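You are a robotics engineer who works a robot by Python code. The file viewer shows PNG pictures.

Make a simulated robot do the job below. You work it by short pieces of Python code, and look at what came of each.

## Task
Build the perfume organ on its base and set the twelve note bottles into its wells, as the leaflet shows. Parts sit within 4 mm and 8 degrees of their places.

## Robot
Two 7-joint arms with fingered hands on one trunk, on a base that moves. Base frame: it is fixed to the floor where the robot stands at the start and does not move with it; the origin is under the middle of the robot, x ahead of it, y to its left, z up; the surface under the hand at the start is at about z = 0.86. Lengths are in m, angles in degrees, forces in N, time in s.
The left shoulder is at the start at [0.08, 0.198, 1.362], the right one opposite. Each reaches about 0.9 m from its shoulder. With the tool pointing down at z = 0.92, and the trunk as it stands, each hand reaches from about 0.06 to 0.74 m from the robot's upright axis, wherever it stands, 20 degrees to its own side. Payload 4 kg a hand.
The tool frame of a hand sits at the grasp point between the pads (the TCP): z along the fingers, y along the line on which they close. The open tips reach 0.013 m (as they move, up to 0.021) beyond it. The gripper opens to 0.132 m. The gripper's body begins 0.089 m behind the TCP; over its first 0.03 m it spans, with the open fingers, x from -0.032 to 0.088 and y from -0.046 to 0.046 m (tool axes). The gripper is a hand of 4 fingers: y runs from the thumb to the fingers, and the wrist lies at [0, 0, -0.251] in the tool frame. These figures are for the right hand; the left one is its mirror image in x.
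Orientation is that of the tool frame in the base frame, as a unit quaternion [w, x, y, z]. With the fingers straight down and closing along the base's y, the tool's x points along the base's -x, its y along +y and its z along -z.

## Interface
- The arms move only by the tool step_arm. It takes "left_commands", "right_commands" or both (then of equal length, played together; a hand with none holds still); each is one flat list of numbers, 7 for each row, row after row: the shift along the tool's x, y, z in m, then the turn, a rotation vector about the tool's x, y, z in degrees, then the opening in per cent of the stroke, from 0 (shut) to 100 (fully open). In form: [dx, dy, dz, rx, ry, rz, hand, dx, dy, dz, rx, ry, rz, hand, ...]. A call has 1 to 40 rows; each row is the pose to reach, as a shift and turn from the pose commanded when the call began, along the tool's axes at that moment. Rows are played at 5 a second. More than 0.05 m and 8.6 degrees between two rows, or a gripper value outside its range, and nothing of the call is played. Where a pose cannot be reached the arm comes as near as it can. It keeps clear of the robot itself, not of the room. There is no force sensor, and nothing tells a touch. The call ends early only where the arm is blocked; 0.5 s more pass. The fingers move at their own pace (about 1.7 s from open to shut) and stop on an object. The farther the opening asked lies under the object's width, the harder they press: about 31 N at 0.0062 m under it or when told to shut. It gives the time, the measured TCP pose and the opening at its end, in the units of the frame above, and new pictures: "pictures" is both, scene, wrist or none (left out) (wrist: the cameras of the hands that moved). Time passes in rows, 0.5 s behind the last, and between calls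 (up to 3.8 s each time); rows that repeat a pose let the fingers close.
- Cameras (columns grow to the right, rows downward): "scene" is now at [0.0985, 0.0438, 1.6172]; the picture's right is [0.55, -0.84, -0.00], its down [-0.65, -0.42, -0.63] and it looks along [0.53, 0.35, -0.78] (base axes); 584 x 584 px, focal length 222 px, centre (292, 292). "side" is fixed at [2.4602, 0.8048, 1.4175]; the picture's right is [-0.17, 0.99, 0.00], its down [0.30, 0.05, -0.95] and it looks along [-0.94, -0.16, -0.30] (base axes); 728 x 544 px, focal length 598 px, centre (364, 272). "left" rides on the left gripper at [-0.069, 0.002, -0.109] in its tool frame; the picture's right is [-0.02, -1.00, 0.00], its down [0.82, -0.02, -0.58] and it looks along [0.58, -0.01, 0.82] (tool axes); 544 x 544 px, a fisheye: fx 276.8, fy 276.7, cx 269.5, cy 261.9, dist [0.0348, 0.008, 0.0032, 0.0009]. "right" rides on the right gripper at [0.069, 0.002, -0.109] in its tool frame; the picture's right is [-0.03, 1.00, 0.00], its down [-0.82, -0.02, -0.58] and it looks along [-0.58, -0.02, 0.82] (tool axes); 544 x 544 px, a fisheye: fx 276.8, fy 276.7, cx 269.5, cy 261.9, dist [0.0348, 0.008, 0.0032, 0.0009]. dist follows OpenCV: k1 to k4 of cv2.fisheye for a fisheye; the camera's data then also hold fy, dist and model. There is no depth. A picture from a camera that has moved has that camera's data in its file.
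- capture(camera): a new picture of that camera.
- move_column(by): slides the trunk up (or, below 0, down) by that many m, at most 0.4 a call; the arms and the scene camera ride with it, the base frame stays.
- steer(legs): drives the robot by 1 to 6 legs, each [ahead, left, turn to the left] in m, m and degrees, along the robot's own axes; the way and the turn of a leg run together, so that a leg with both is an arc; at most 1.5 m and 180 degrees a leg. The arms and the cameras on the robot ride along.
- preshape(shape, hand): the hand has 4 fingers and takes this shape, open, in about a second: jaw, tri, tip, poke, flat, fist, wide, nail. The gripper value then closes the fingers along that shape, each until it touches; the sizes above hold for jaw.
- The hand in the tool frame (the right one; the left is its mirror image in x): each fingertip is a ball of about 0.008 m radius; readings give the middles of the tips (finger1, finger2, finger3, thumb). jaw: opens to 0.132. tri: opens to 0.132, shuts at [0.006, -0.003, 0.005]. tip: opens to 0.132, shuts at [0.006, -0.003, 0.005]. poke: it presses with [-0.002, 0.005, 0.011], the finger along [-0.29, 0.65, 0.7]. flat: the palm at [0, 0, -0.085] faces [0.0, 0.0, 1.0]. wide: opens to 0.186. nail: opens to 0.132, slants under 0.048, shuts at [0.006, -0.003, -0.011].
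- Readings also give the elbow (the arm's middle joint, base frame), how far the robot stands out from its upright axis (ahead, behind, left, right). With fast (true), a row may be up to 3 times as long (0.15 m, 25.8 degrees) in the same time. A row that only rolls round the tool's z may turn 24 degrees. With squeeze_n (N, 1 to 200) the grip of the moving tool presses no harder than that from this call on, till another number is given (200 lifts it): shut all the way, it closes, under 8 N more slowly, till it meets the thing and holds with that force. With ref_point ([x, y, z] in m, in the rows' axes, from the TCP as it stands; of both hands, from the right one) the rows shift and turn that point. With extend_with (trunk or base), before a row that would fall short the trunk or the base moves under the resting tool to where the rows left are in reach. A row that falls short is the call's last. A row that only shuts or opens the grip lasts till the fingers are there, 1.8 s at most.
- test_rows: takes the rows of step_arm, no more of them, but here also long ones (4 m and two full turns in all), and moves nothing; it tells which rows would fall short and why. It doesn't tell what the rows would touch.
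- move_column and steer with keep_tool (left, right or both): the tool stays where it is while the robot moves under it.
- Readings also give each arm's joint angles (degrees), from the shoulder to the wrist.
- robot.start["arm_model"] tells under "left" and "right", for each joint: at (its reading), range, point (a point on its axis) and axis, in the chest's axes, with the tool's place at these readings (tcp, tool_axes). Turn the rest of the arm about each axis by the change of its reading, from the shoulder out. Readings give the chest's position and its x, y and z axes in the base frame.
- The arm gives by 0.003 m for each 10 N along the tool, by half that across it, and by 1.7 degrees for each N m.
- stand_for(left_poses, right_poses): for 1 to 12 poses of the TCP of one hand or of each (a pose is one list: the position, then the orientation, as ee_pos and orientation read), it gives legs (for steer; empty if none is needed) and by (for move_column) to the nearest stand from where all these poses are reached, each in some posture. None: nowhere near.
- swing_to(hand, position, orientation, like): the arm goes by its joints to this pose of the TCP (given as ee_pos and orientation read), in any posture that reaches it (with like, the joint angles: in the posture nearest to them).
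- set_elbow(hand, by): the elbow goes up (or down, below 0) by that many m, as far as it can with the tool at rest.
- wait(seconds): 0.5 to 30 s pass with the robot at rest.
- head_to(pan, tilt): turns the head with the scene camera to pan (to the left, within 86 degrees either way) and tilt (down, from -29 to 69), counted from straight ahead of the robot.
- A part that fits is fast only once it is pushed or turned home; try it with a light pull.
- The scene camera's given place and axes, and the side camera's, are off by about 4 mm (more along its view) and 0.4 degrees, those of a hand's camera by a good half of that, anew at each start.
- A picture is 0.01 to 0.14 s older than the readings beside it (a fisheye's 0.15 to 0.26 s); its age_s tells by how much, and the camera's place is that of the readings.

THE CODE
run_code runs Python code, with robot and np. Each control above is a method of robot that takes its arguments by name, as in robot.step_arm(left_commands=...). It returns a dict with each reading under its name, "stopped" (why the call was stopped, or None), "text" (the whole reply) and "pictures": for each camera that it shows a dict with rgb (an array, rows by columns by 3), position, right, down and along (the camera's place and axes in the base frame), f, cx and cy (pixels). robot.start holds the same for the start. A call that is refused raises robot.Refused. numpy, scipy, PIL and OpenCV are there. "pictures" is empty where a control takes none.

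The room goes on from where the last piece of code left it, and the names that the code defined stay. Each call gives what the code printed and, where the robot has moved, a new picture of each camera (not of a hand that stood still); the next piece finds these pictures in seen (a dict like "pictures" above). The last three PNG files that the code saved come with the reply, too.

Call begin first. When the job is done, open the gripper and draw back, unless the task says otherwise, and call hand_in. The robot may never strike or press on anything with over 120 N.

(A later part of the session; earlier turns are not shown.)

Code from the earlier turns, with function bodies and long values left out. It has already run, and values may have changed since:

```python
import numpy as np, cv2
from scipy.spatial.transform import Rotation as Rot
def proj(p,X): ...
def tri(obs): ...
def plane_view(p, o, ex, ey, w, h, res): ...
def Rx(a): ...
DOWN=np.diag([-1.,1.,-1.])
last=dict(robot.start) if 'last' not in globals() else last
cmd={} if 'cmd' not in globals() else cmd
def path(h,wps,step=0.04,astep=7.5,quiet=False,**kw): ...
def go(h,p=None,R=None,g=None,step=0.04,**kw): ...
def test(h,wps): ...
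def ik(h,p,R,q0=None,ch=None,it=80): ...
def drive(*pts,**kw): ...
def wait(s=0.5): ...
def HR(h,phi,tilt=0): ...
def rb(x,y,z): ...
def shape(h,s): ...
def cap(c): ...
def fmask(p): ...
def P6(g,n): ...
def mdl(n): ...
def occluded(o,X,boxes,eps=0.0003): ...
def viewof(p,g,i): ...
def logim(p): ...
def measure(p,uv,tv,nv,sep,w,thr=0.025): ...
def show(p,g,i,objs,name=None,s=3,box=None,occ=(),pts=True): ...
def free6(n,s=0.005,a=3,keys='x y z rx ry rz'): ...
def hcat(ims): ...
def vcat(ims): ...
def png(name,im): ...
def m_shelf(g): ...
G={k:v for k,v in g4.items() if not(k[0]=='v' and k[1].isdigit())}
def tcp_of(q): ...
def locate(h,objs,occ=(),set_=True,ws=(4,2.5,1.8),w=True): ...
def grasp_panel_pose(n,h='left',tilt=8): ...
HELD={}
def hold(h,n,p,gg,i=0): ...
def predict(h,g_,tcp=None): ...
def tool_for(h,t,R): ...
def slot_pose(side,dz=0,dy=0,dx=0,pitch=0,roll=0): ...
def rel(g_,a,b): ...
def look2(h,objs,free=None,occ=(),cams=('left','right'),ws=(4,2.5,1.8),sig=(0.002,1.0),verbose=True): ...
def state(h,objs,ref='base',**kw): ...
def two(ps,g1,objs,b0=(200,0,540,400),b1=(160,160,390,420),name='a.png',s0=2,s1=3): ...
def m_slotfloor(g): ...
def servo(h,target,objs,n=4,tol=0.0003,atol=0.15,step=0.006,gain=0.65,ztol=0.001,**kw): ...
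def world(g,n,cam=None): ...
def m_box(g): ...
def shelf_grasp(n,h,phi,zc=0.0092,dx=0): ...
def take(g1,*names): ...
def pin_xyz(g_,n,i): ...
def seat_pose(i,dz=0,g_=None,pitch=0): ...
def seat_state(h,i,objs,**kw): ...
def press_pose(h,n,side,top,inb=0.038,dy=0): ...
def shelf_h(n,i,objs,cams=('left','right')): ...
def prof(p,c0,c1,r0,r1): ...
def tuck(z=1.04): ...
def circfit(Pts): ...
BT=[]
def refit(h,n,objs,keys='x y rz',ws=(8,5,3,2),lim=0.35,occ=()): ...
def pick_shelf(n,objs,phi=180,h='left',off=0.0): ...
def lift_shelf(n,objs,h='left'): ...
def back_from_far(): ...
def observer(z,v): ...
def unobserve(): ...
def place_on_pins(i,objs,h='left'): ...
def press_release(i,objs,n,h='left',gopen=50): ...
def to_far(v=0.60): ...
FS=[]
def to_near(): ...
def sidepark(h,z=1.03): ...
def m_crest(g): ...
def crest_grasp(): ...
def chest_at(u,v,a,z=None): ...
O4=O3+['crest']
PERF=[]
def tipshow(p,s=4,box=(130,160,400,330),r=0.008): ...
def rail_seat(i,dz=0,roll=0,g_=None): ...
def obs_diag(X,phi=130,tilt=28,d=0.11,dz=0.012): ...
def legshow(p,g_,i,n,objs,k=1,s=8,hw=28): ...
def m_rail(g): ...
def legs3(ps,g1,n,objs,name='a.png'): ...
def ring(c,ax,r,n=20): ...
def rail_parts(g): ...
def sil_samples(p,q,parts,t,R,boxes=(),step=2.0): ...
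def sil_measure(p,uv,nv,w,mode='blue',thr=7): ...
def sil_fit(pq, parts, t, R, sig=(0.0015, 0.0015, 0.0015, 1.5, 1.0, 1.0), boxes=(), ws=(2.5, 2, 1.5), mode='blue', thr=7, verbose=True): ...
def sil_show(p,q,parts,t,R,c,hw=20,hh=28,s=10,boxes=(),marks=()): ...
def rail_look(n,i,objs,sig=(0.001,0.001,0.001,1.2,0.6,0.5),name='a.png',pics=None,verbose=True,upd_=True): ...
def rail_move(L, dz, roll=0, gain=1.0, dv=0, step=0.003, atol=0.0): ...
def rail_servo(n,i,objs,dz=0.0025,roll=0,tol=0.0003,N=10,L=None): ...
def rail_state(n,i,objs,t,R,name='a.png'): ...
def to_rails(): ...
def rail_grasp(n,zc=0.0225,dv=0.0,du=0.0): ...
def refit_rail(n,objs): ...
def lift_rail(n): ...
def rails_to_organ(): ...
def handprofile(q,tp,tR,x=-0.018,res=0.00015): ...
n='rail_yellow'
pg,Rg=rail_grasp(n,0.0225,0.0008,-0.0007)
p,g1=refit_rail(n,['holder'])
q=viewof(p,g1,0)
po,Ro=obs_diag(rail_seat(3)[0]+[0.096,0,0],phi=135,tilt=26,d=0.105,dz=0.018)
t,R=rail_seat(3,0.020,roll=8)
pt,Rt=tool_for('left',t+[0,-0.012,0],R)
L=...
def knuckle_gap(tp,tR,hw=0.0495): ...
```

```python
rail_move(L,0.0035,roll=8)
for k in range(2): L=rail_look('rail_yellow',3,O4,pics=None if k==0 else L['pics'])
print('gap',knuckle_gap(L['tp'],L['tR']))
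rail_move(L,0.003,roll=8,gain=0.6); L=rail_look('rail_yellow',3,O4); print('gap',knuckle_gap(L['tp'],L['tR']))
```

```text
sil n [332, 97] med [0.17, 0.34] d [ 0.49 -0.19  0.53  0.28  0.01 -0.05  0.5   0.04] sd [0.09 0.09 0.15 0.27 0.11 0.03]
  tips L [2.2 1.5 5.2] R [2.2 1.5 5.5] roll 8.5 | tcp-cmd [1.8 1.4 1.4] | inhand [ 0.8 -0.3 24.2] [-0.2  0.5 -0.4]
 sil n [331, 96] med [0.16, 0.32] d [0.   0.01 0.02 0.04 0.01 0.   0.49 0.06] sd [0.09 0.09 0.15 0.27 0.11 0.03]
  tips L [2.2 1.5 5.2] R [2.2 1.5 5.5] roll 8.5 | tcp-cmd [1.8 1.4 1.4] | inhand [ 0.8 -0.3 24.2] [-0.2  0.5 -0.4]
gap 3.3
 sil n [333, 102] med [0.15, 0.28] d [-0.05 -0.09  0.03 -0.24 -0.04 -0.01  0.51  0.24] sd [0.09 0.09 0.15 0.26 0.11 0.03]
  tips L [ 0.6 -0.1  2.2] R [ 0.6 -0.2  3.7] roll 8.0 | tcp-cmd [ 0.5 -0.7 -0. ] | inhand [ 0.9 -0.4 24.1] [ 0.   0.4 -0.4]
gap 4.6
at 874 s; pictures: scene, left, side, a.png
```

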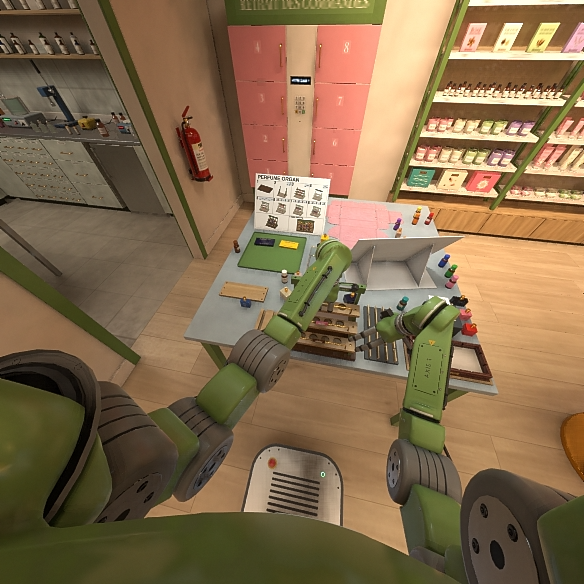

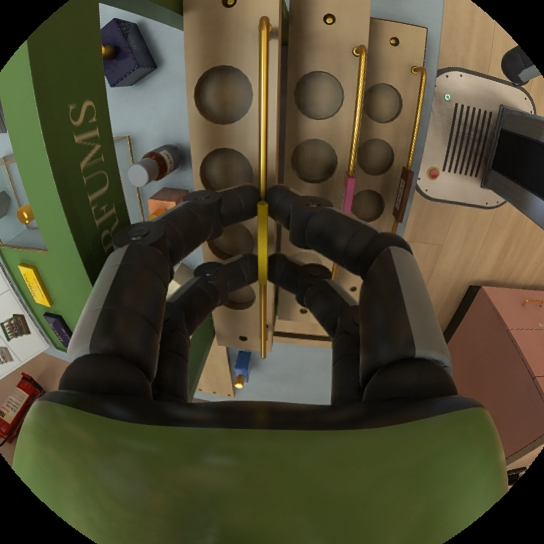

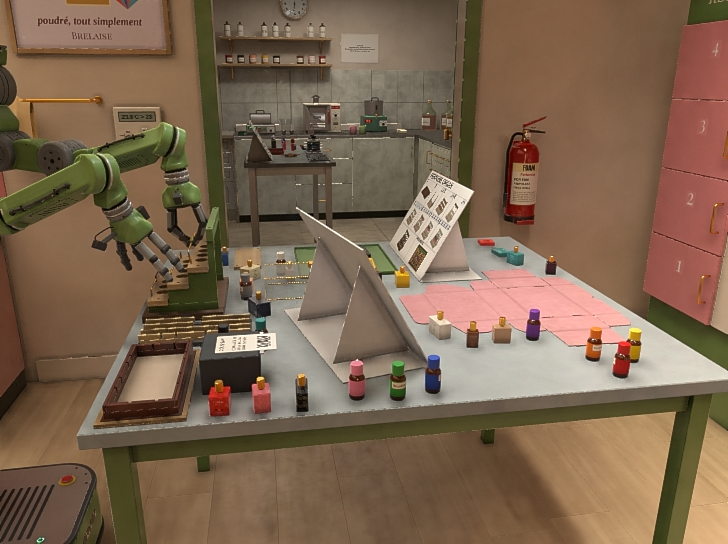

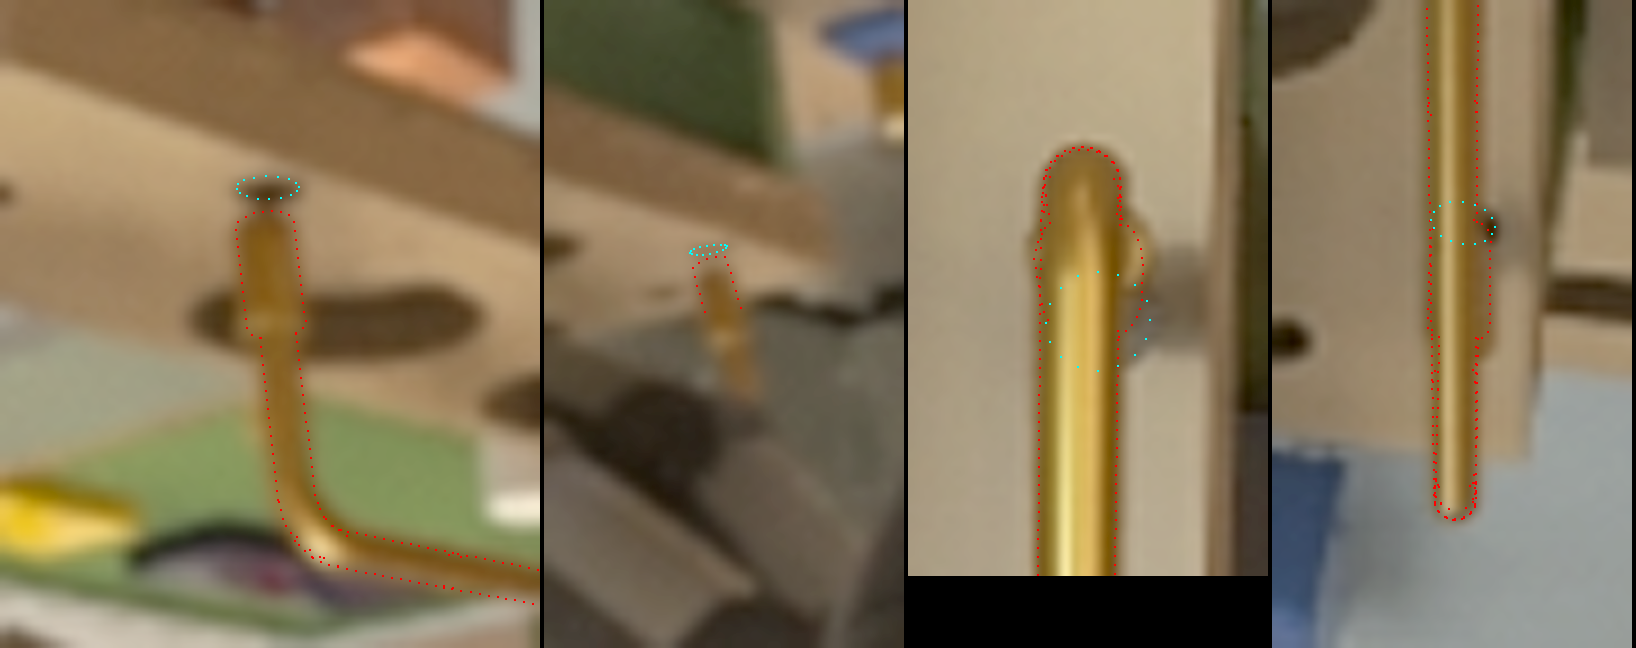

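```python
p0,R0=cmd['left']
path('left',[(p0+[-0.0003,-0.0001,-0.001],None),(p0+[-0.0003,0.0000,-0.0062],None)],step=0.001,quiet=True)
L=rail_look('rail_yellow',3,O4,upd_=False); print('gap',knuckle_gap(L['tp'],L['tR']))
```

```text
sil n [318, 85] med [0.16, 0.46] d [-0.02  0.18 -0.18  0.41  0.1  -0.03  0.53  0.01] sd [0.09 0.13 0.15 0.38 0.11 0.03]
  tips L [ 0.2  0.5 -4.5] R [ 0.2  0.6 -3.3] roll 8.4 | tcp-cmd [ 0.5 -0.5 -0.6] | inhand [ 0.9 -0.2 24.3] [-0.4  0.5 -0.3]
gap 4.5
at 876 s; pictures: scene, left, side, a.png
```

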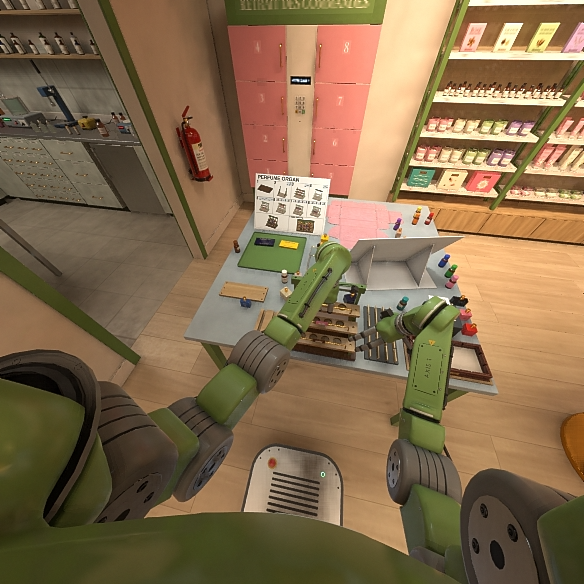

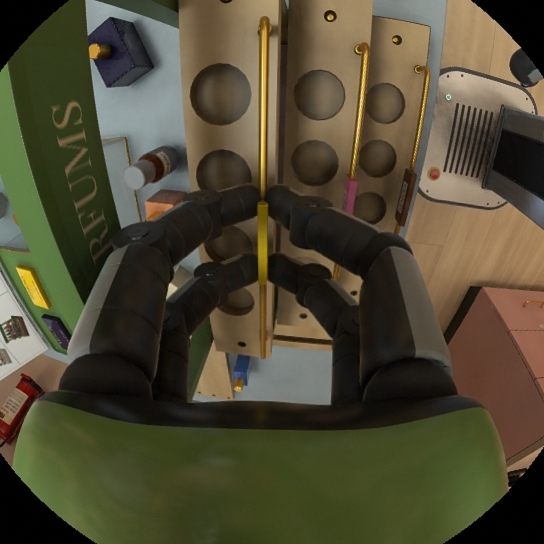

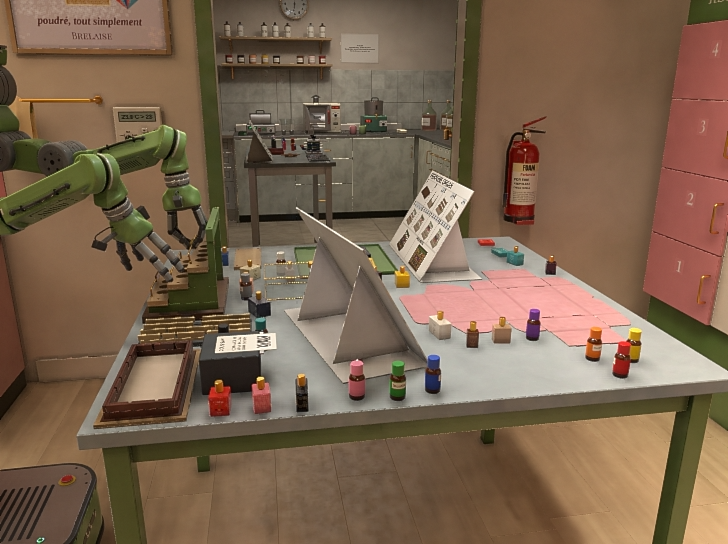

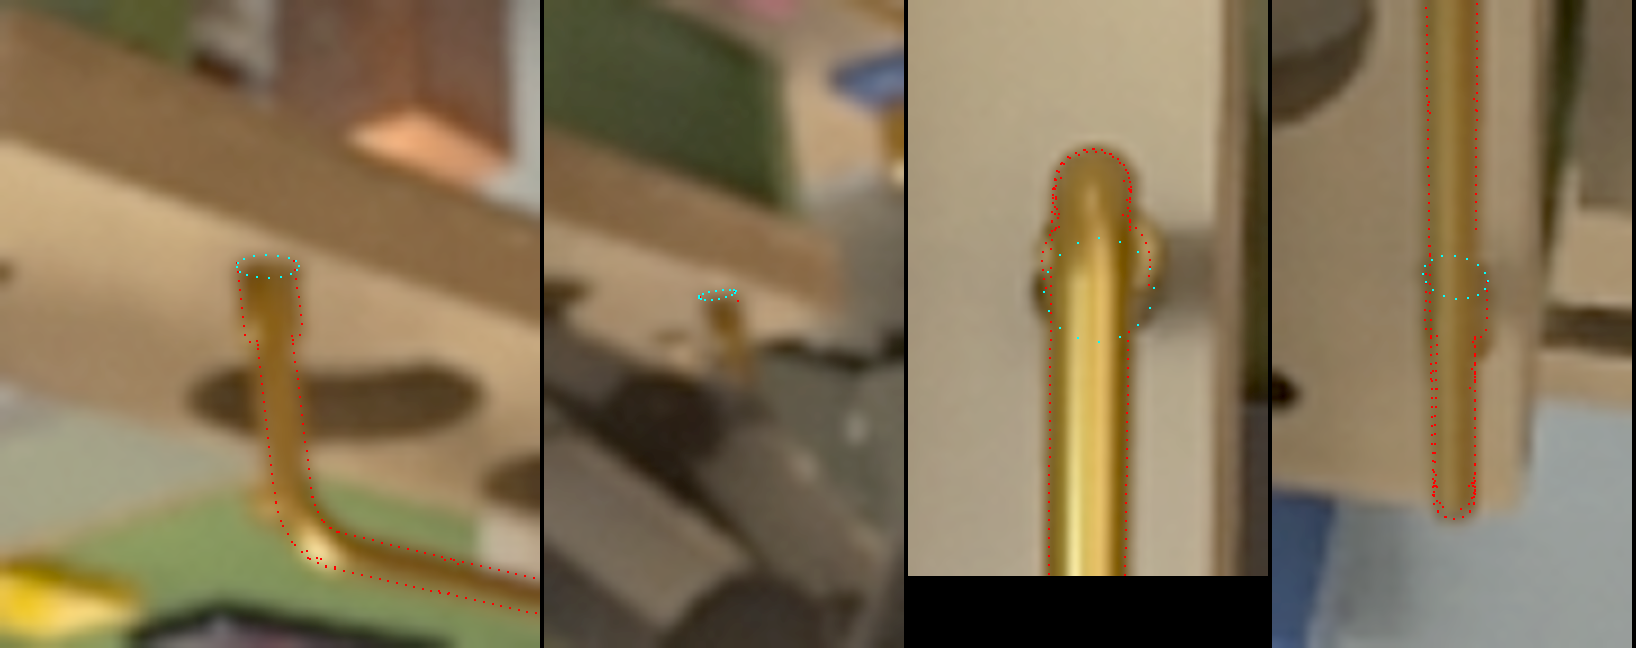

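```python
go('left',cmd['left'][0]+[0,0.0012,-0.0025],step=0.001,quiet=True,squeeze_n=7); L=rail_look('rail_yellow',3,O4,verbose=False,sig=(0.001,0.001,0.001,2.5,0.6,0.5)); print('gap',knuckle_gap(L['tp'],L['tR']))
for d in (0.003,0.0025):
    go('left',cmd['left'][0]+[0,0.0004,-d],step=0.001,quiet=True); L=rail_look('rail_yellow',3,O4,verbose=False,sig=(0.001,0.001,0.001,2.5,0.6,0.5)); print('gap',knuckle_gap(L['tp'],L['tR']))
    if L['tp'][2]-cmd['left'][0][2]>0.0018: break
```

```text
tips L [ 0.2  1.  -7.6] R [ 0.2  0.9 -6.2] roll 7.0 | tcp-cmd [ 0.7 -0.8 -0.8] | inhand [ 0.9 -0.4 24.7] [ 0.8  0.4 -0.3]
gap 3.5
  tips L [-0.1  1.5 -9.7] R [-0.1  1.5 -8.2] roll 6.8 | tcp-cmd [ 0.3 -0.7  0. ] | inhand [ 0.9 -0.3 24.4] [ 1.1  0.5 -0.3]
gap 3.0
  tips L [ -0.    1.5 -10. ] R [-0.1  1.4 -8.5] roll 4.0 | tcp-cmd [0.3 0.2 2.1] | inhand [ 0.9 -1.2 24.1] [ 4.   0.5 -0.2]
gap 1.9
at 881 s; pictures: scene, left, side, a.png
```

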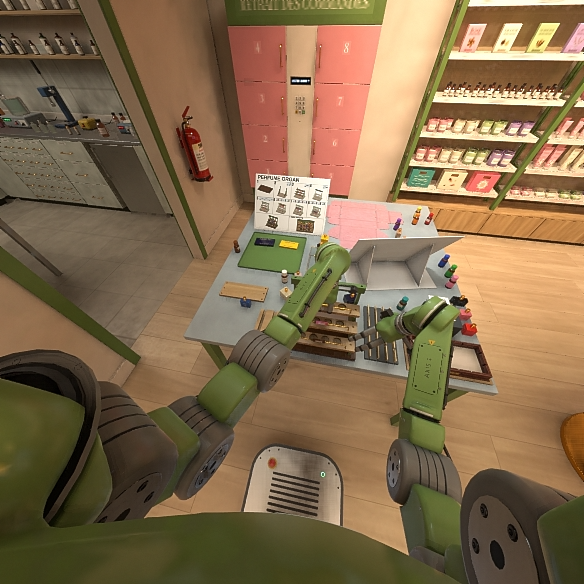

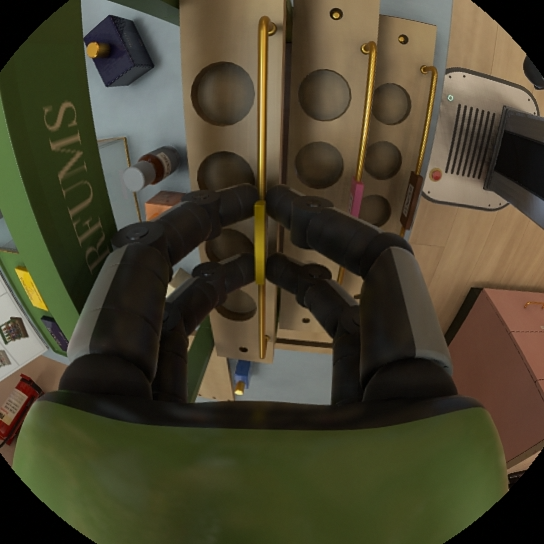

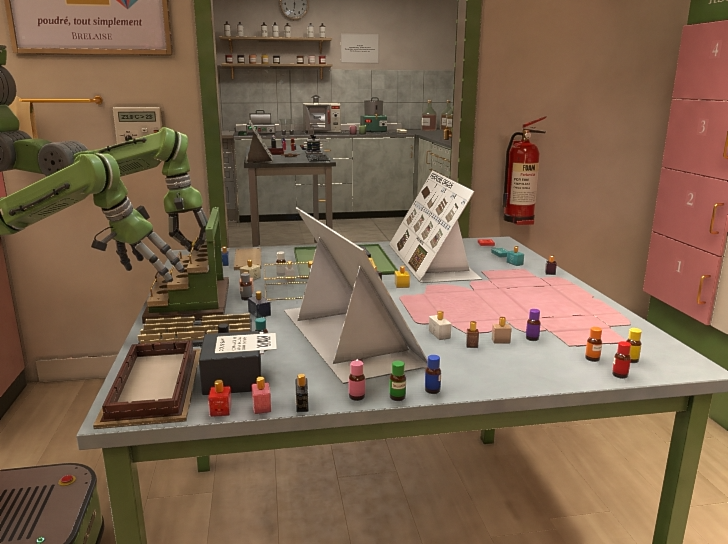

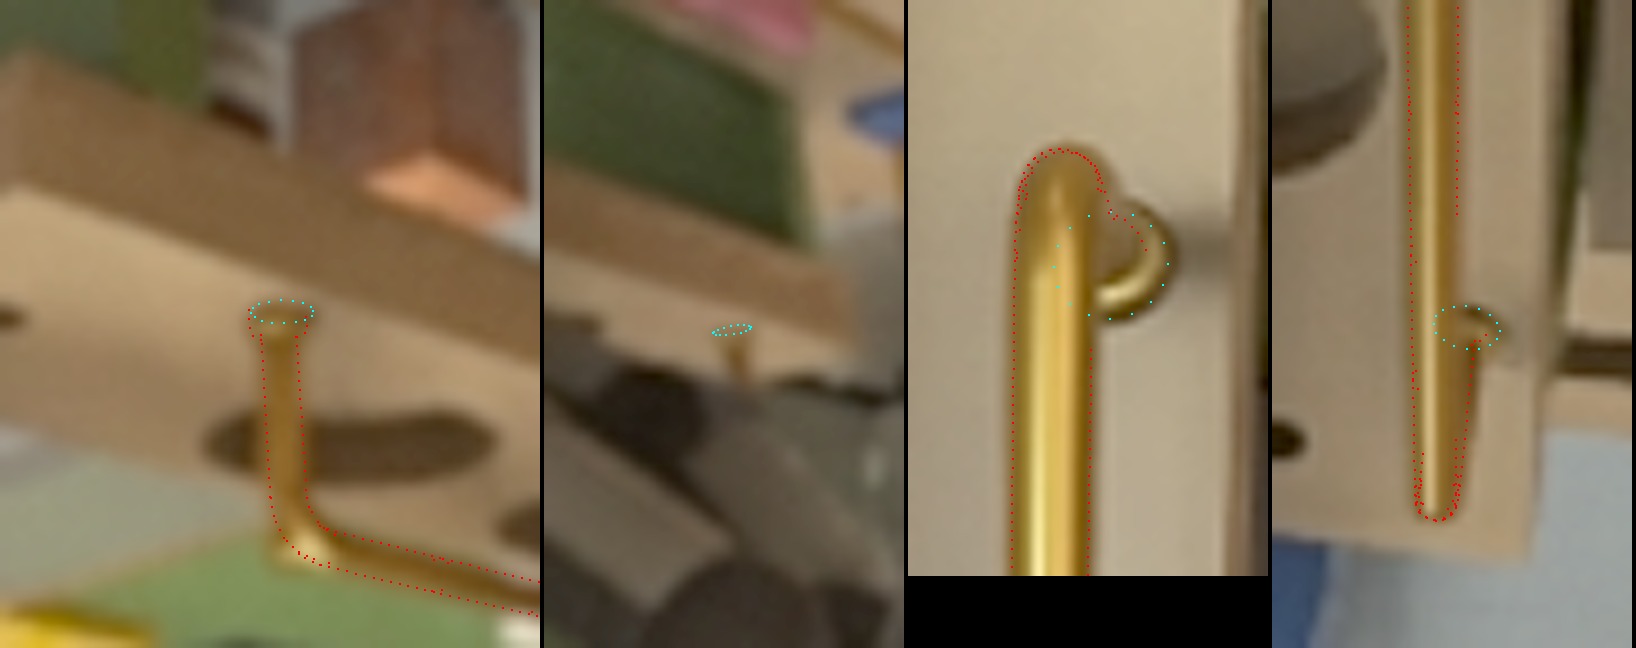

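```python
p0,R0=cmd['left']
go('left',p0+[0,0.0003,0.002],Rx(3)@R0,g=7.5,quiet=True,squeeze_n=15)
p0,R0=cmd['left']; path('left',[(p0+[0,0,0.001],None,None,0.005),(p0+[0,0,0.020],None,None,0.005),(p0+[0,-0.04,0.04],None,None,0.015)],quiet=True)
rail_state('rail_yellow',3,O4,*rail_seat(3,0.001,0.0))
HELD.pop('left')
```

```text
sil n [192, 152] med [0.18, 0.54] d [ 0.07 -0.47 -0.1  -2.41  0.04 -0.13  0.61  0.21] sd [0.12 0.25 0.17 0.79 0.13 0.07]
rail_yellow rel. seat mm [ 0.  -0.2  0.8] deg [-2.8 -0.3 -0.1]
at 884 s; pictures: scene, left, side, a.png
```

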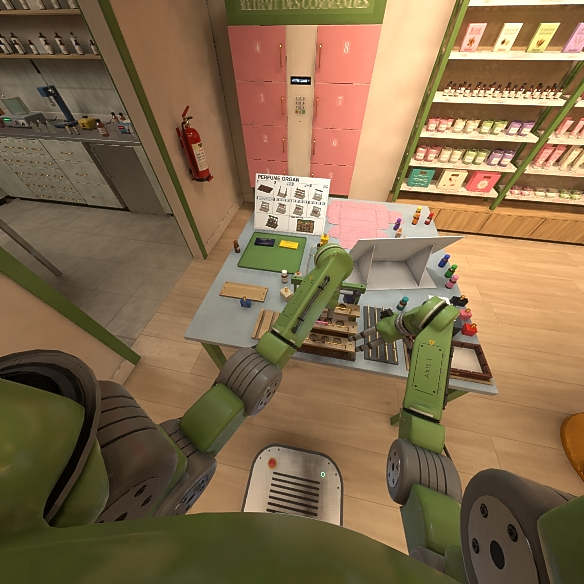

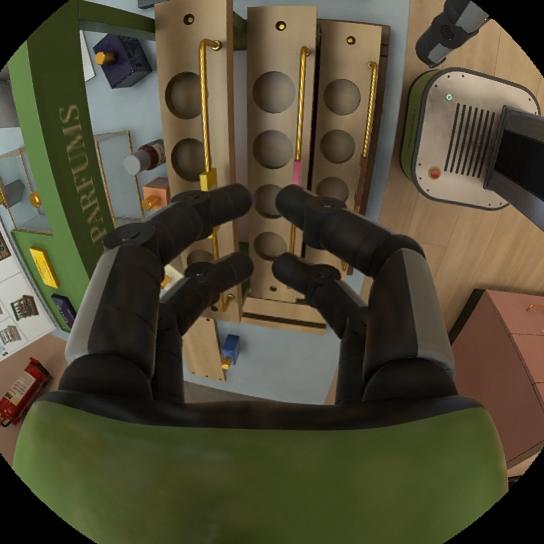

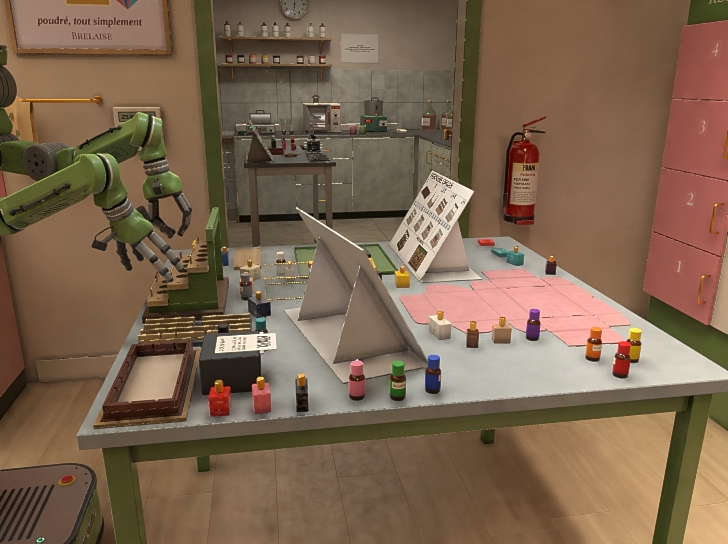

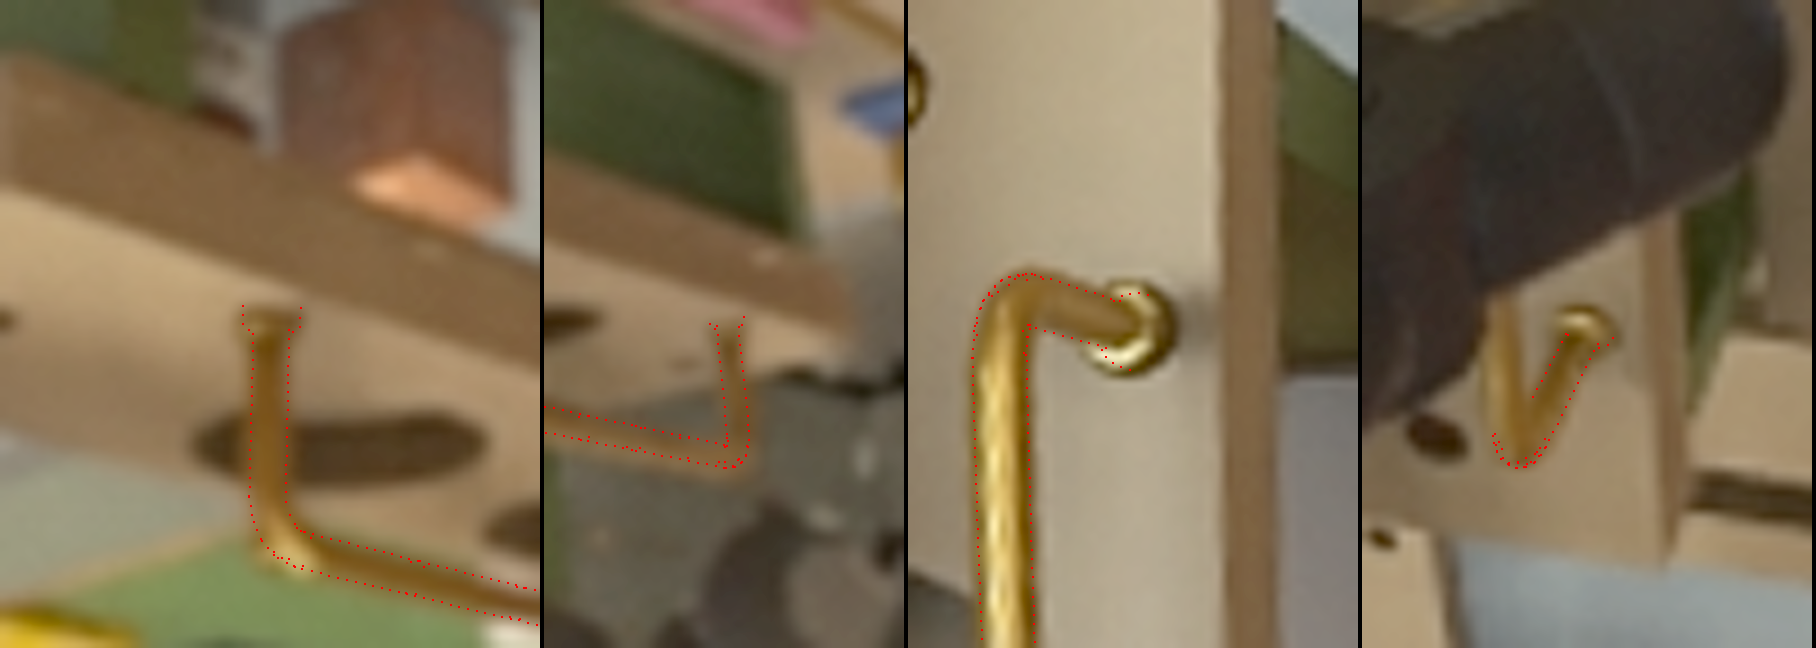

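```python
p0,R0=cmd['right']; path('right',[(p0+[0.04,-0.04,0.0],None),([1.20,-0.41,1.01],HR('right',178,25))],step=0.03,quiet=True)
path('left',[([1.04,-0.36,1.04],HR('left',180)),([1.045,-0.41,1.0],HR('left',180))],step=0.03,quiet=True)
HS={}
for yaw in (180,90):
    go('left',[1.045,-0.41,1.0],HR('left',yaw),quiet=True)
    for sh in ('tip','tri'):
        shape('left',sh)
        for g in (17,):
            go('left',g=g,quiet=True); wait(); pr=cap('right'); pl=cap('left'); HS[(sh,yaw,g)]=(pl,pr)
            print(sh,yaw,g,last['left_grip_width'],(np.array(last['left_fingertips'])*1000).round(0).tolist())
def handview(k,face):
    pl,pr=HS[k]; tp,tR=pl['tcp']; res=0.0002
    ax=tR[:,1] if face=='x' else tR[:,0]; o=tp+ax*-0.07+tR[:,2]*-0.09
    im=plane_view(pr,o,ax,tR[:,2],0.14,0.115,res); im=(255*(im/255.)**0.6).astype(np.uint8); ov=im.copy()
    for y in range(-60,61,10): c=int((y/1000+0.07)/res); cv2.line(ov,(c,0),(c,im.shape[0]),(0,255,255) if y else (255,0,0),1); cv2.putText(ov,str(y),(c+2,12),0,0.45,(255,255,0),1)
    for z in range(-80,41,10): c=int((z/1000+0.09)/res); cv2.line(ov,(0,c),(im.shape[1],c),(0,255,255) if z else (255,0,0),1); cv2.putText(ov,str(z),(2,c-2),0,0.45,(255,255,0),1)
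    return cv2.addWeighted(ov,0.5,im,0.5,0)
png('a.png',vcat([hcat([handview((s,180,17),'x'),handview((s,90,17),'y')]) for s in('tip','tri')]))
png('b.png',hcat([(255*(HS[(s,180,17)][0]['rgb'][130:430]/255.)**0.6).astype(np.uint8) for s in('tip','tri')]))
```

```text
tip 180 17 0.0221 [[-18.0, 19.0, 4.0], [18.0, 19.0, 4.0], [18.0, -19.0, 6.0], [-19.0, -19.0, 5.0]]
tri 180 17 0.0229 [[-17.0, 20.0, 4.0], [18.0, 20.0, 4.0], [18.0, -18.0, 5.0], [-18.0, -19.0, 5.0]]
tip 90 17 0.0229 [[-19.0, 19.0, 5.0], [18.0, 19.0, 5.0], [18.0, -19.0, 5.0], [-19.0, -19.0, 5.0]]
tri 90 17 0.024 [[-19.0, 18.0, 5.0], [19.0, 19.0, 5.0], [18.0, -19.0, 5.0], [-19.0, -19.0, 5.0]]
at 906 s; pictures: scene, right, left, side, a.png, b.png
```

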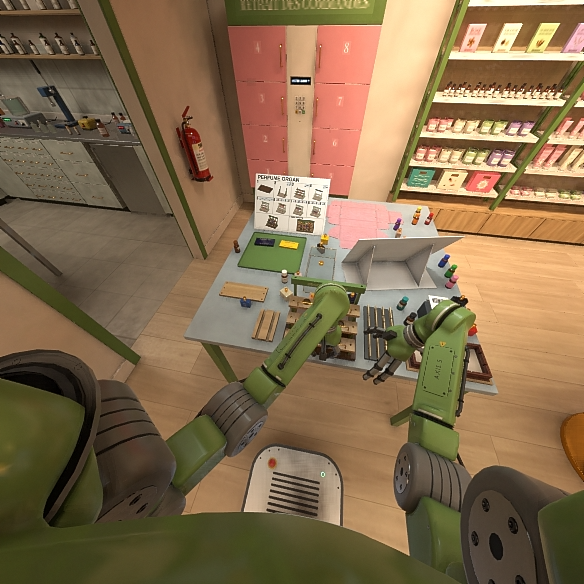

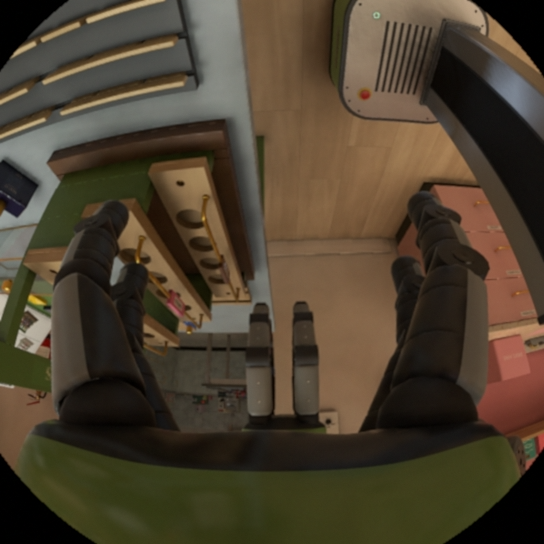

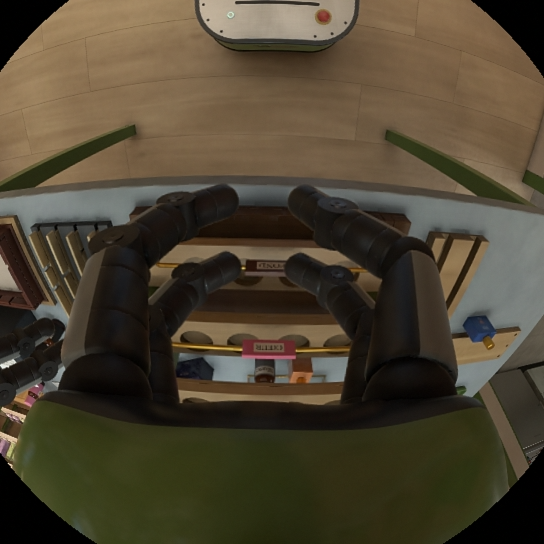

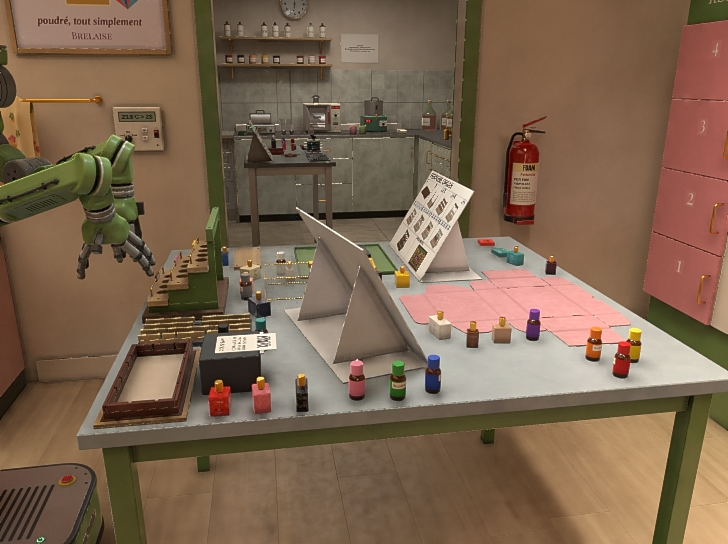

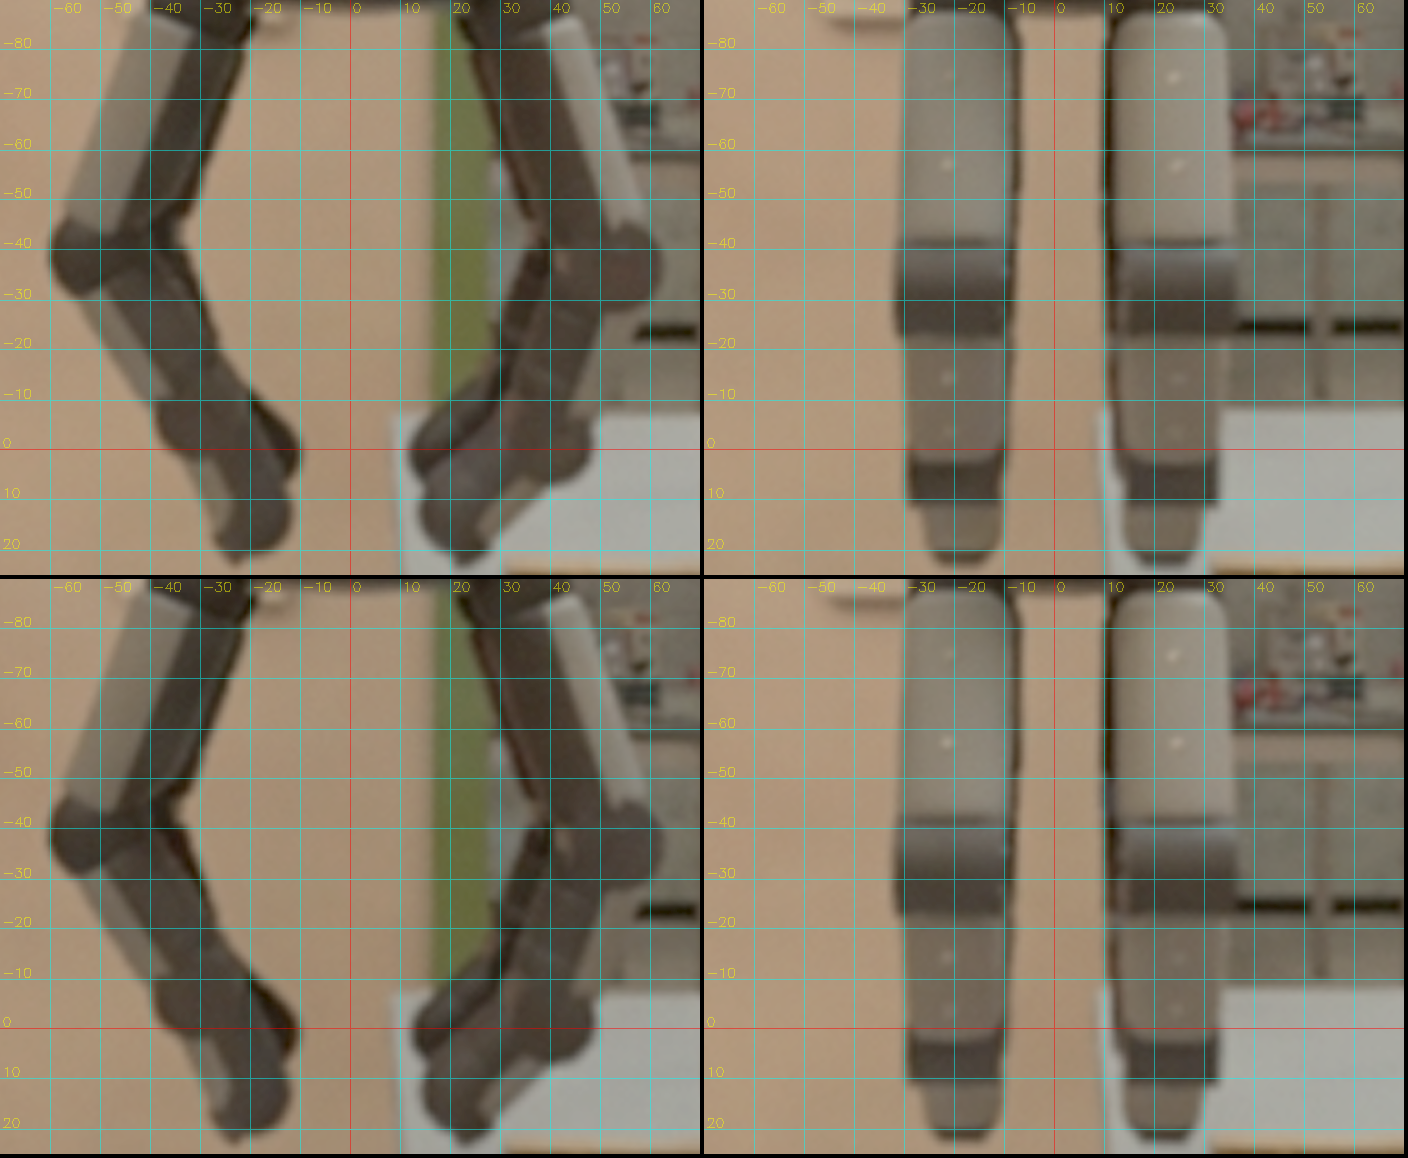

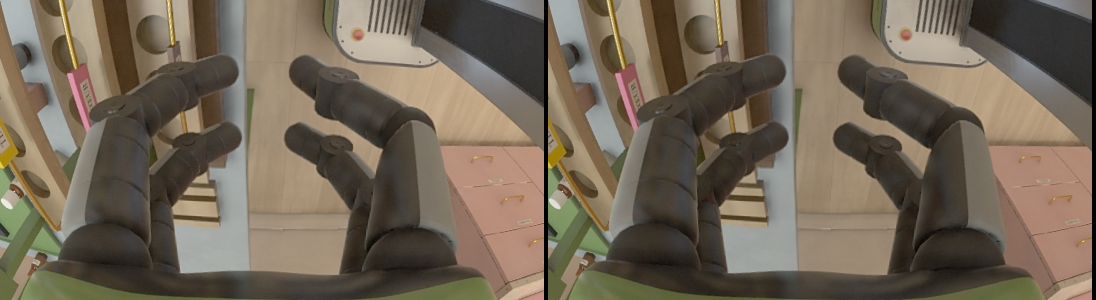

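```python
shape('left','jaw')
print(type(BT),len(BT),[type(b) for b in BT][:3],len(FS))
for i,p in enumerate(BT):
    if isinstance(p,dict): print(i,p['cam'],p['position'].round(3),p['along'].round(2))
png('a.png',vcat([hcat([p['rgb'][:430] for p in BT[i:i+3]]) for i in range(0,min(len(BT),9),3)]))
```

```text
<class 'list'> 3 [<class 'dict'>, <class 'dict'>, <class 'dict'>] 2
0 left [1.598 0.389 1.031] [-0.02  0.91 -0.42]
1 left [1.75  0.473 1.022] [-0.73  0.59 -0.33]
2 left [1.809 0.619 1.02 ] [-0.94 -0.02 -0.33]
at 907 s; pictures: scene, left, side, a.png
```

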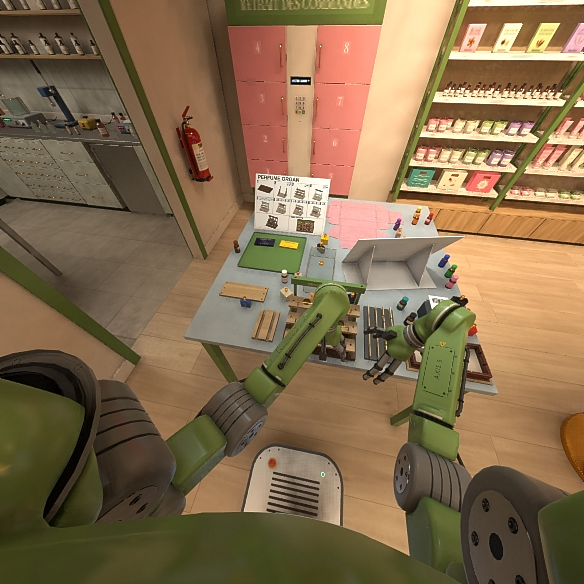

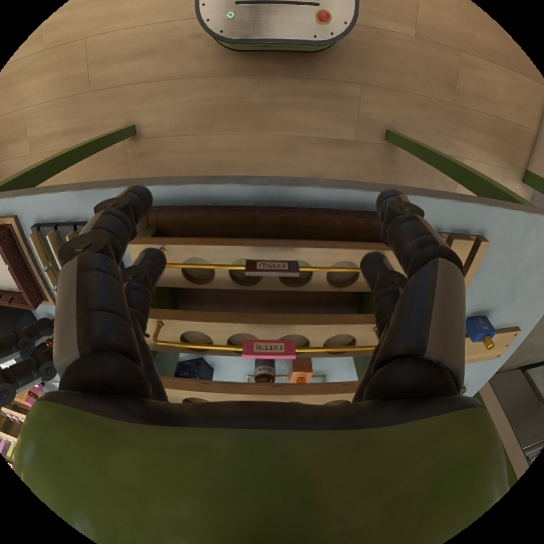

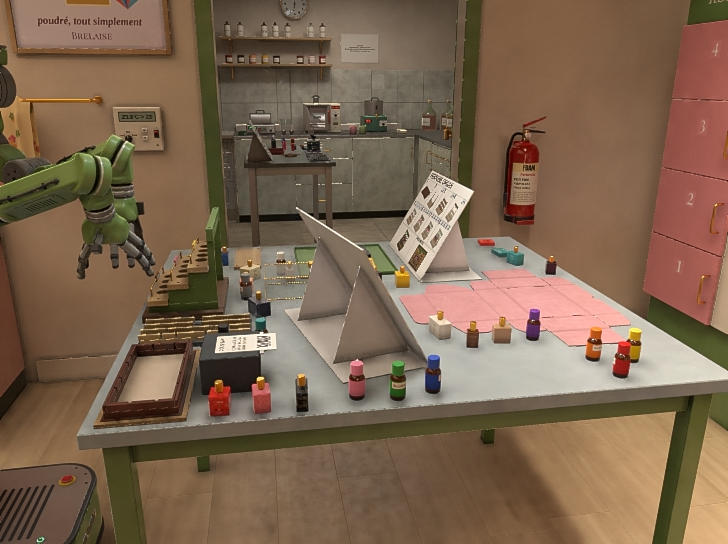

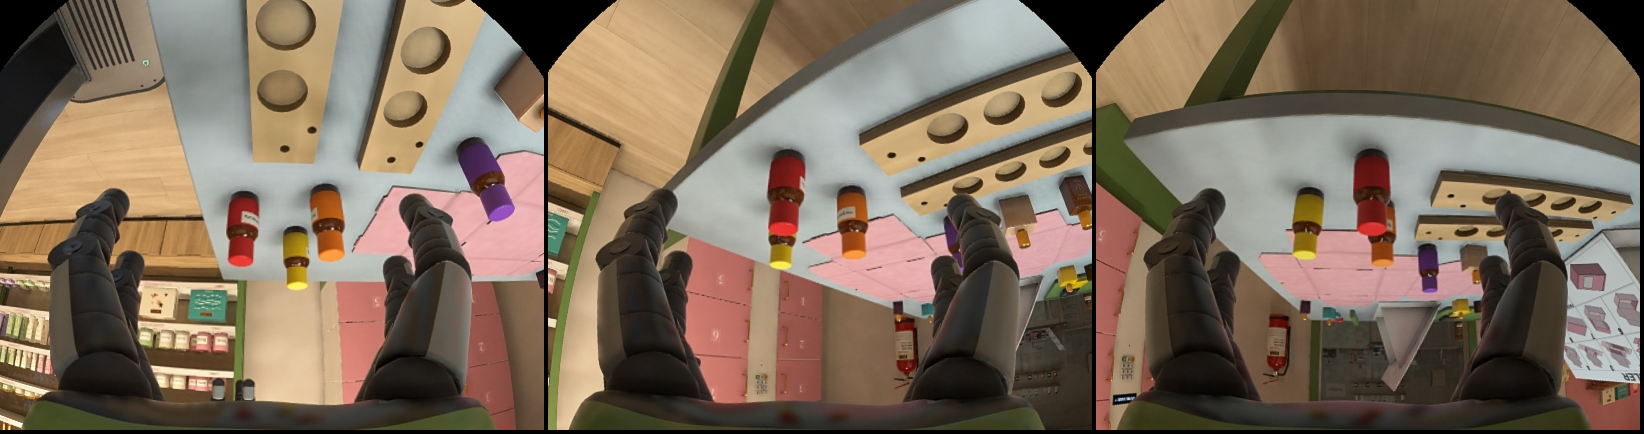

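```python
src='''
def bot_parts(g):
    rb_,hb,rn,hn,rc,hc,ht=[g[k] for k in('Br','Bh','Bnr','Bnh','Bcr','Bch','Bt')]
    Z=(0,0,1); n=32
    return [(np.vstack([ring((0,0,0),Z,rb_,n),ring((0,0,hb),Z,rb_,n),ring((0,0,hb+0.55*(hn-hb)),Z,rb_-0.3*(rb_-rn),n),ring((0,0,hn),Z,rn,n)]),1),
            (np.vstack([ring((0,0,hn),Z,rn,n),ring((0,0,hc),Z,rn,n)]),0),
            (np.vstack([ring((0,0,hc),Z,rc,n),ring((0,0,ht),Z,rc,n)]),1)]
def bot_rings(g): return [(g['Bcr'],g['Bt'],True),(g['Bcr'],g['Bch'],False),(g['Br'],g['Bb0'],False),(g['Br'],g['Bb1'],False)]
def bot_samples(p,q,g,t,R,boxes=(),others=()):
    # outline + circles (cap top and foot, band edges); gives functions of g so that sizes can be fitted
    parts=bot_parts(g); X,uv,nv,kd=sil_samples(p,q,parts,t,R,boxes); rr=np.hypot(X[:,0],X[:,1])
    sh=(X[:,2]>g['Bh']+1e-4)&(X[:,2]<g['Bch']-1e-4); X,uv,nv,rr=X[~sh],uv[~sh],nv[~sh],rr[~sh]
    cap_=X[:,2]>g['Bh']+2e-4; a=np.arctan2(X[:,1],X[:,0]); f=np.where(cap_,(X[:,2]-g['Bch'])/(g['Bt']-g['Bch']),X[:,2]/g['Bh'])
    S=[np.c_[np.where(cap_,1,0),a,f,nv]]; cam=R.T@(q['position']-t)
    for k,(r,z,full) in enumerate(bot_rings(g)):
        n=max(8,int(2*np.pi*r/np.linalg.norm(cam-[0,0,z])*q['f']/2.0)); a=np.linspace(0,2*np.pi,n,endpoint=False); P_=np.c_[r*np.cos(a),r*np.sin(a),z+0*a]; d=cam-P_
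        ok=(d[:,0]*np.cos(a)+d[:,1]*np.sin(a))/np.linalg.norm(d,axis=1)>(0.15 if k else 0.05); a,P_=a[ok],P_[ok]
        if not len(a): continue
        u=proj(q,P_@R.T+t); tv=proj(q,(P_+1e-4*np.c_[-np.sin(a),np.cos(a),0*a])@R.T+t)-u; tv/=np.linalg.norm(tv,axis=1)[:,None]
        H_,W_=p['rgb'].shape[:2]; ok=(u[:,0]>4)&(u[:,0]<W_-5)&(u[:,1]>4)&(u[:,1]<H_-5)&~occluded(q['position'],P_@R.T+t,boxes,0.0005)
        a,u,tv=a[ok],u[ok],tv[ok]; ok=fmask(p)[u[:,1].round().astype(int),u[:,0].round().astype(int)]==0
        S.append(np.c_[2+k+0*a,a,0*a,tv[:,::-1]*[1,-1]][ok])
    S=np.vstack(S); uv=proj(q,bot_pts(g,S)@R.T+t); ok=np.ones(len(S),bool); d0=np.linalg.norm(q['position']-t-R@[0,0,0.04])
    for t2,R2 in others:
        if np.linalg.norm(q['position']-t2-R2@[0,0,0.04])<d0:
            for P_,_ in parts:
                hl=cv2.convexHull(proj(q,P_@R2.T+t2).astype(np.float32)); ok&=np.array([cv2.pointPolygonTest(hl,(float(u[0]),float(u[1])),True)<-2 for u in uv],bool)
    return S[ok],uv[ok],S[ok,3:5]
def bot_pts(g,S):
    k=S[:,0].astype(int); rg=bot_rings(g); r=np.array([g['Br'],g['Bcr']]+[x[0] for x in rg])[k]
    z=np.where(k==0,S[:,2]*g['Bh'],np.where(k==1,g['Bch']+S[:,2]*(g['Bt']-g['Bch']),np.array([0,0]+[x[1] for x in rg])[k]))
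    return np.c_[r*np.cos(S[:,1]),r*np.sin(S[:,1]),z]
def bot_fit(pq,poses,g=None,sig=(0.003,0.003,0.0006,0.01,0.01),dims=(),ws=(5,3,2,1.5),boxes=(),verbose=True,others=(),pivot=0.0):
    # poses: list of (t,R); pose changes along the world axes, turning about the point 'pivot' up the axis
    g=dict(g or G); g0=dict(g); nb=len(poses); sg=np.r_[list(sig)*nb,[0.0015]*len(dims)]; x=np.zeros(len(sg))
    def un(x):
        v=x*sg; gg=dict(g0)
        for j,k in enumerate(dims): gg[k]=g0[k]+v[5*nb+j]
        out=[]
        for b,(t,R) in enumerate(poses):
            R2=Rot.from_rotvec(np.radians([v[5*b+3],v[5*b+4],0])).as_matrix()@R; out.append((t+v[5*b:5*b+3]+(R-R2)@[0,0,pivot],R2))
        return gg,out
    for w in ws:
        gg,PS=un(x); M=[]
        for i,(p,q) in enumerate(pq):
            for b,(t,R) in enumerate(PS):
                if (t-q['position'])@q['along']<0.02: continue
                S,uv,nv=bot_samples(p,q,gg,t,R,boxes,[PS[j] for j in range(nb) if j!=b]+list(others))
                if len(S)==0: continue
                off,wt,ok=sil_measure(p,uv,nv,w,'any',3.5); M.append((i,b,S[ok],(uv+nv*off[:,None])[ok],nv[ok],wt[ok]))
        def res(x):
            gg,PS=un(x); return [((proj(pq[i][1],bot_pts(gg,S)@PS[b][1].T+PS[b][0])-uv)*nv).sum(1) if len(S) else np.zeros(0) for i,b,S,uv,nv,wt in M]
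        wt=np.concatenate([m[5] for m in M])
        for it in range(2):
            r=np.concatenate(res(x)); J=np.array([(np.concatenate(res(x+0.01*e))-r)/0.01 for e in np.eye(len(x))]).T; dx=np.zeros(len(x))
            for _ in range(6):
                rr=r+J@dx; Wt=wt/(1+(rr/(0.3*w))**2); Hh=J.T@(J*Wt[:,None])+np.eye(len(x)); dx=-np.linalg.solve(Hh,J.T@(Wt*r)+x)
            x=x+dx
    r=res(x); sd=np.sqrt(np.diag(np.linalg.inv(Hh)))*sg; gg,PS=un(x); ra=np.abs(np.concatenate(r)); bot_fit.q=(len(ra),round(float(np.median(ra)),2),round(float((ra<0.8).mean()),2)); bot_fit.sd=sd; bot_fit.M=M; bot_fit.r=r
    if verbose:
        print(' bot n/med/inl',bot_fit.q,[((x*sg)[5*b:5*b+5]*[1000,1000,1000,1,1]).round(1).tolist() for b in range(nb)],'sd',(sd[:5]*[1000,1000,1000,1,1]).round(2),{k:round(gg[k]*1000,1) for k in dims})
    return gg,PS
def bot_show(p,q,t,R,g=None,s=6,hw=36,hh=55,boxes=(),marks=()):
    g=g or G; c=proj(q,t+R@[0,0,0.036])[0].round().astype(int); box=(max(0,c[0]-hw),max(0,c[1]-hh),max(2,c[0]+hw),max(2,c[1]+hh))
    im=p['rgb'][box[1]:box[3],box[0]:box[2]]
    if im.size==0: return np.zeros((10,10,3),np.uint8)
    im=cv2.resize(im,None,fx=s,fy=s,interpolation=cv2.INTER_CUBIC); im=(255*(im/255.)**0.65).astype(np.uint8)
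    S,uv,nv=bot_samples(p,q,g,t,R,boxes)
    for U,col in [(uv,(0,255,255))]+[(proj(q,m),(255,0,255)) for m in marks]:
        for u_ in U:
            cc=((u_-box[:2]+0.5)*s-0.5).round().astype(int)
            if 0<=cc[0]<im.shape[1]-1 and 0<=cc[1]<im.shape[0]-1: im[cc[1]:cc[1]+2,cc[0]:cc[0]+2]=col
    return im
'''
open('lib10.py','w').write(src); exec(src)
G.update(Br=0.0145,Bh=0.041,Bnr=0.008,Bnh=0.049,Bcr=0.011,Bch=0.053,Bt=0.072,Bb0=0.008,Bb1=0.038)
qs=[viewof(p,G,99) for p in BT]
tops={'red':[(241,260),(785-548,229),(1372-1096,230)],'orange':[(332,256),(854-548,254),(1383-1096,262)],'yellow':[(297,285),(781-548,264),(1305-1096,254)]}
BP={}
for n,uv in tops.items():
    X,e=tri(list(zip(qs,uv))); print(n,X,e); BP[n]=(np.array([X[0],X[1],0.86]),np.eye(3))
gg,PS=bot_fit(list(zip(BT,qs)),list(BP.values()),dims=('Br','Bcr','Bch','Bt','Bb0','Bb1'))
png('a.png',vcat([hcat([bot_show(p,q,*PS[b],gg,s=6,hw=30,hh=55) for b in range(2) for p,q in zip(BT,qs)][:4])]))
```

```text
red [1.6192 0.611  0.9284] [0.3, 0.6, 0.4]
orange [1.5415 0.5973 0.9283] [1.9, 1.0, 1.7]
yellow [1.5628 0.6733 0.928 ] [0.8, 0.7, 1.1]
 bot n/med/inl (1308, 0.42, 0.75) [[1.2, 1.2, 0.3, 0.0, 0.0], [-0.5, 1.6, 0.1, 0.0, 0.0], [0.0, 0.8, 0.3, -0.0, 0.0]] sd [0.12 0.13 0.19 0.01 0.01] {'Br': np.float64(14.8), 'Bcr': np.float64(11.4), 'Bch': np.float64(48.7), 'Bt': np.float64(68.3), 'Bb0': np.float64(8.4), 'Bb1': np.float64(38.5)}
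at 907 s; pictures: a.png
```

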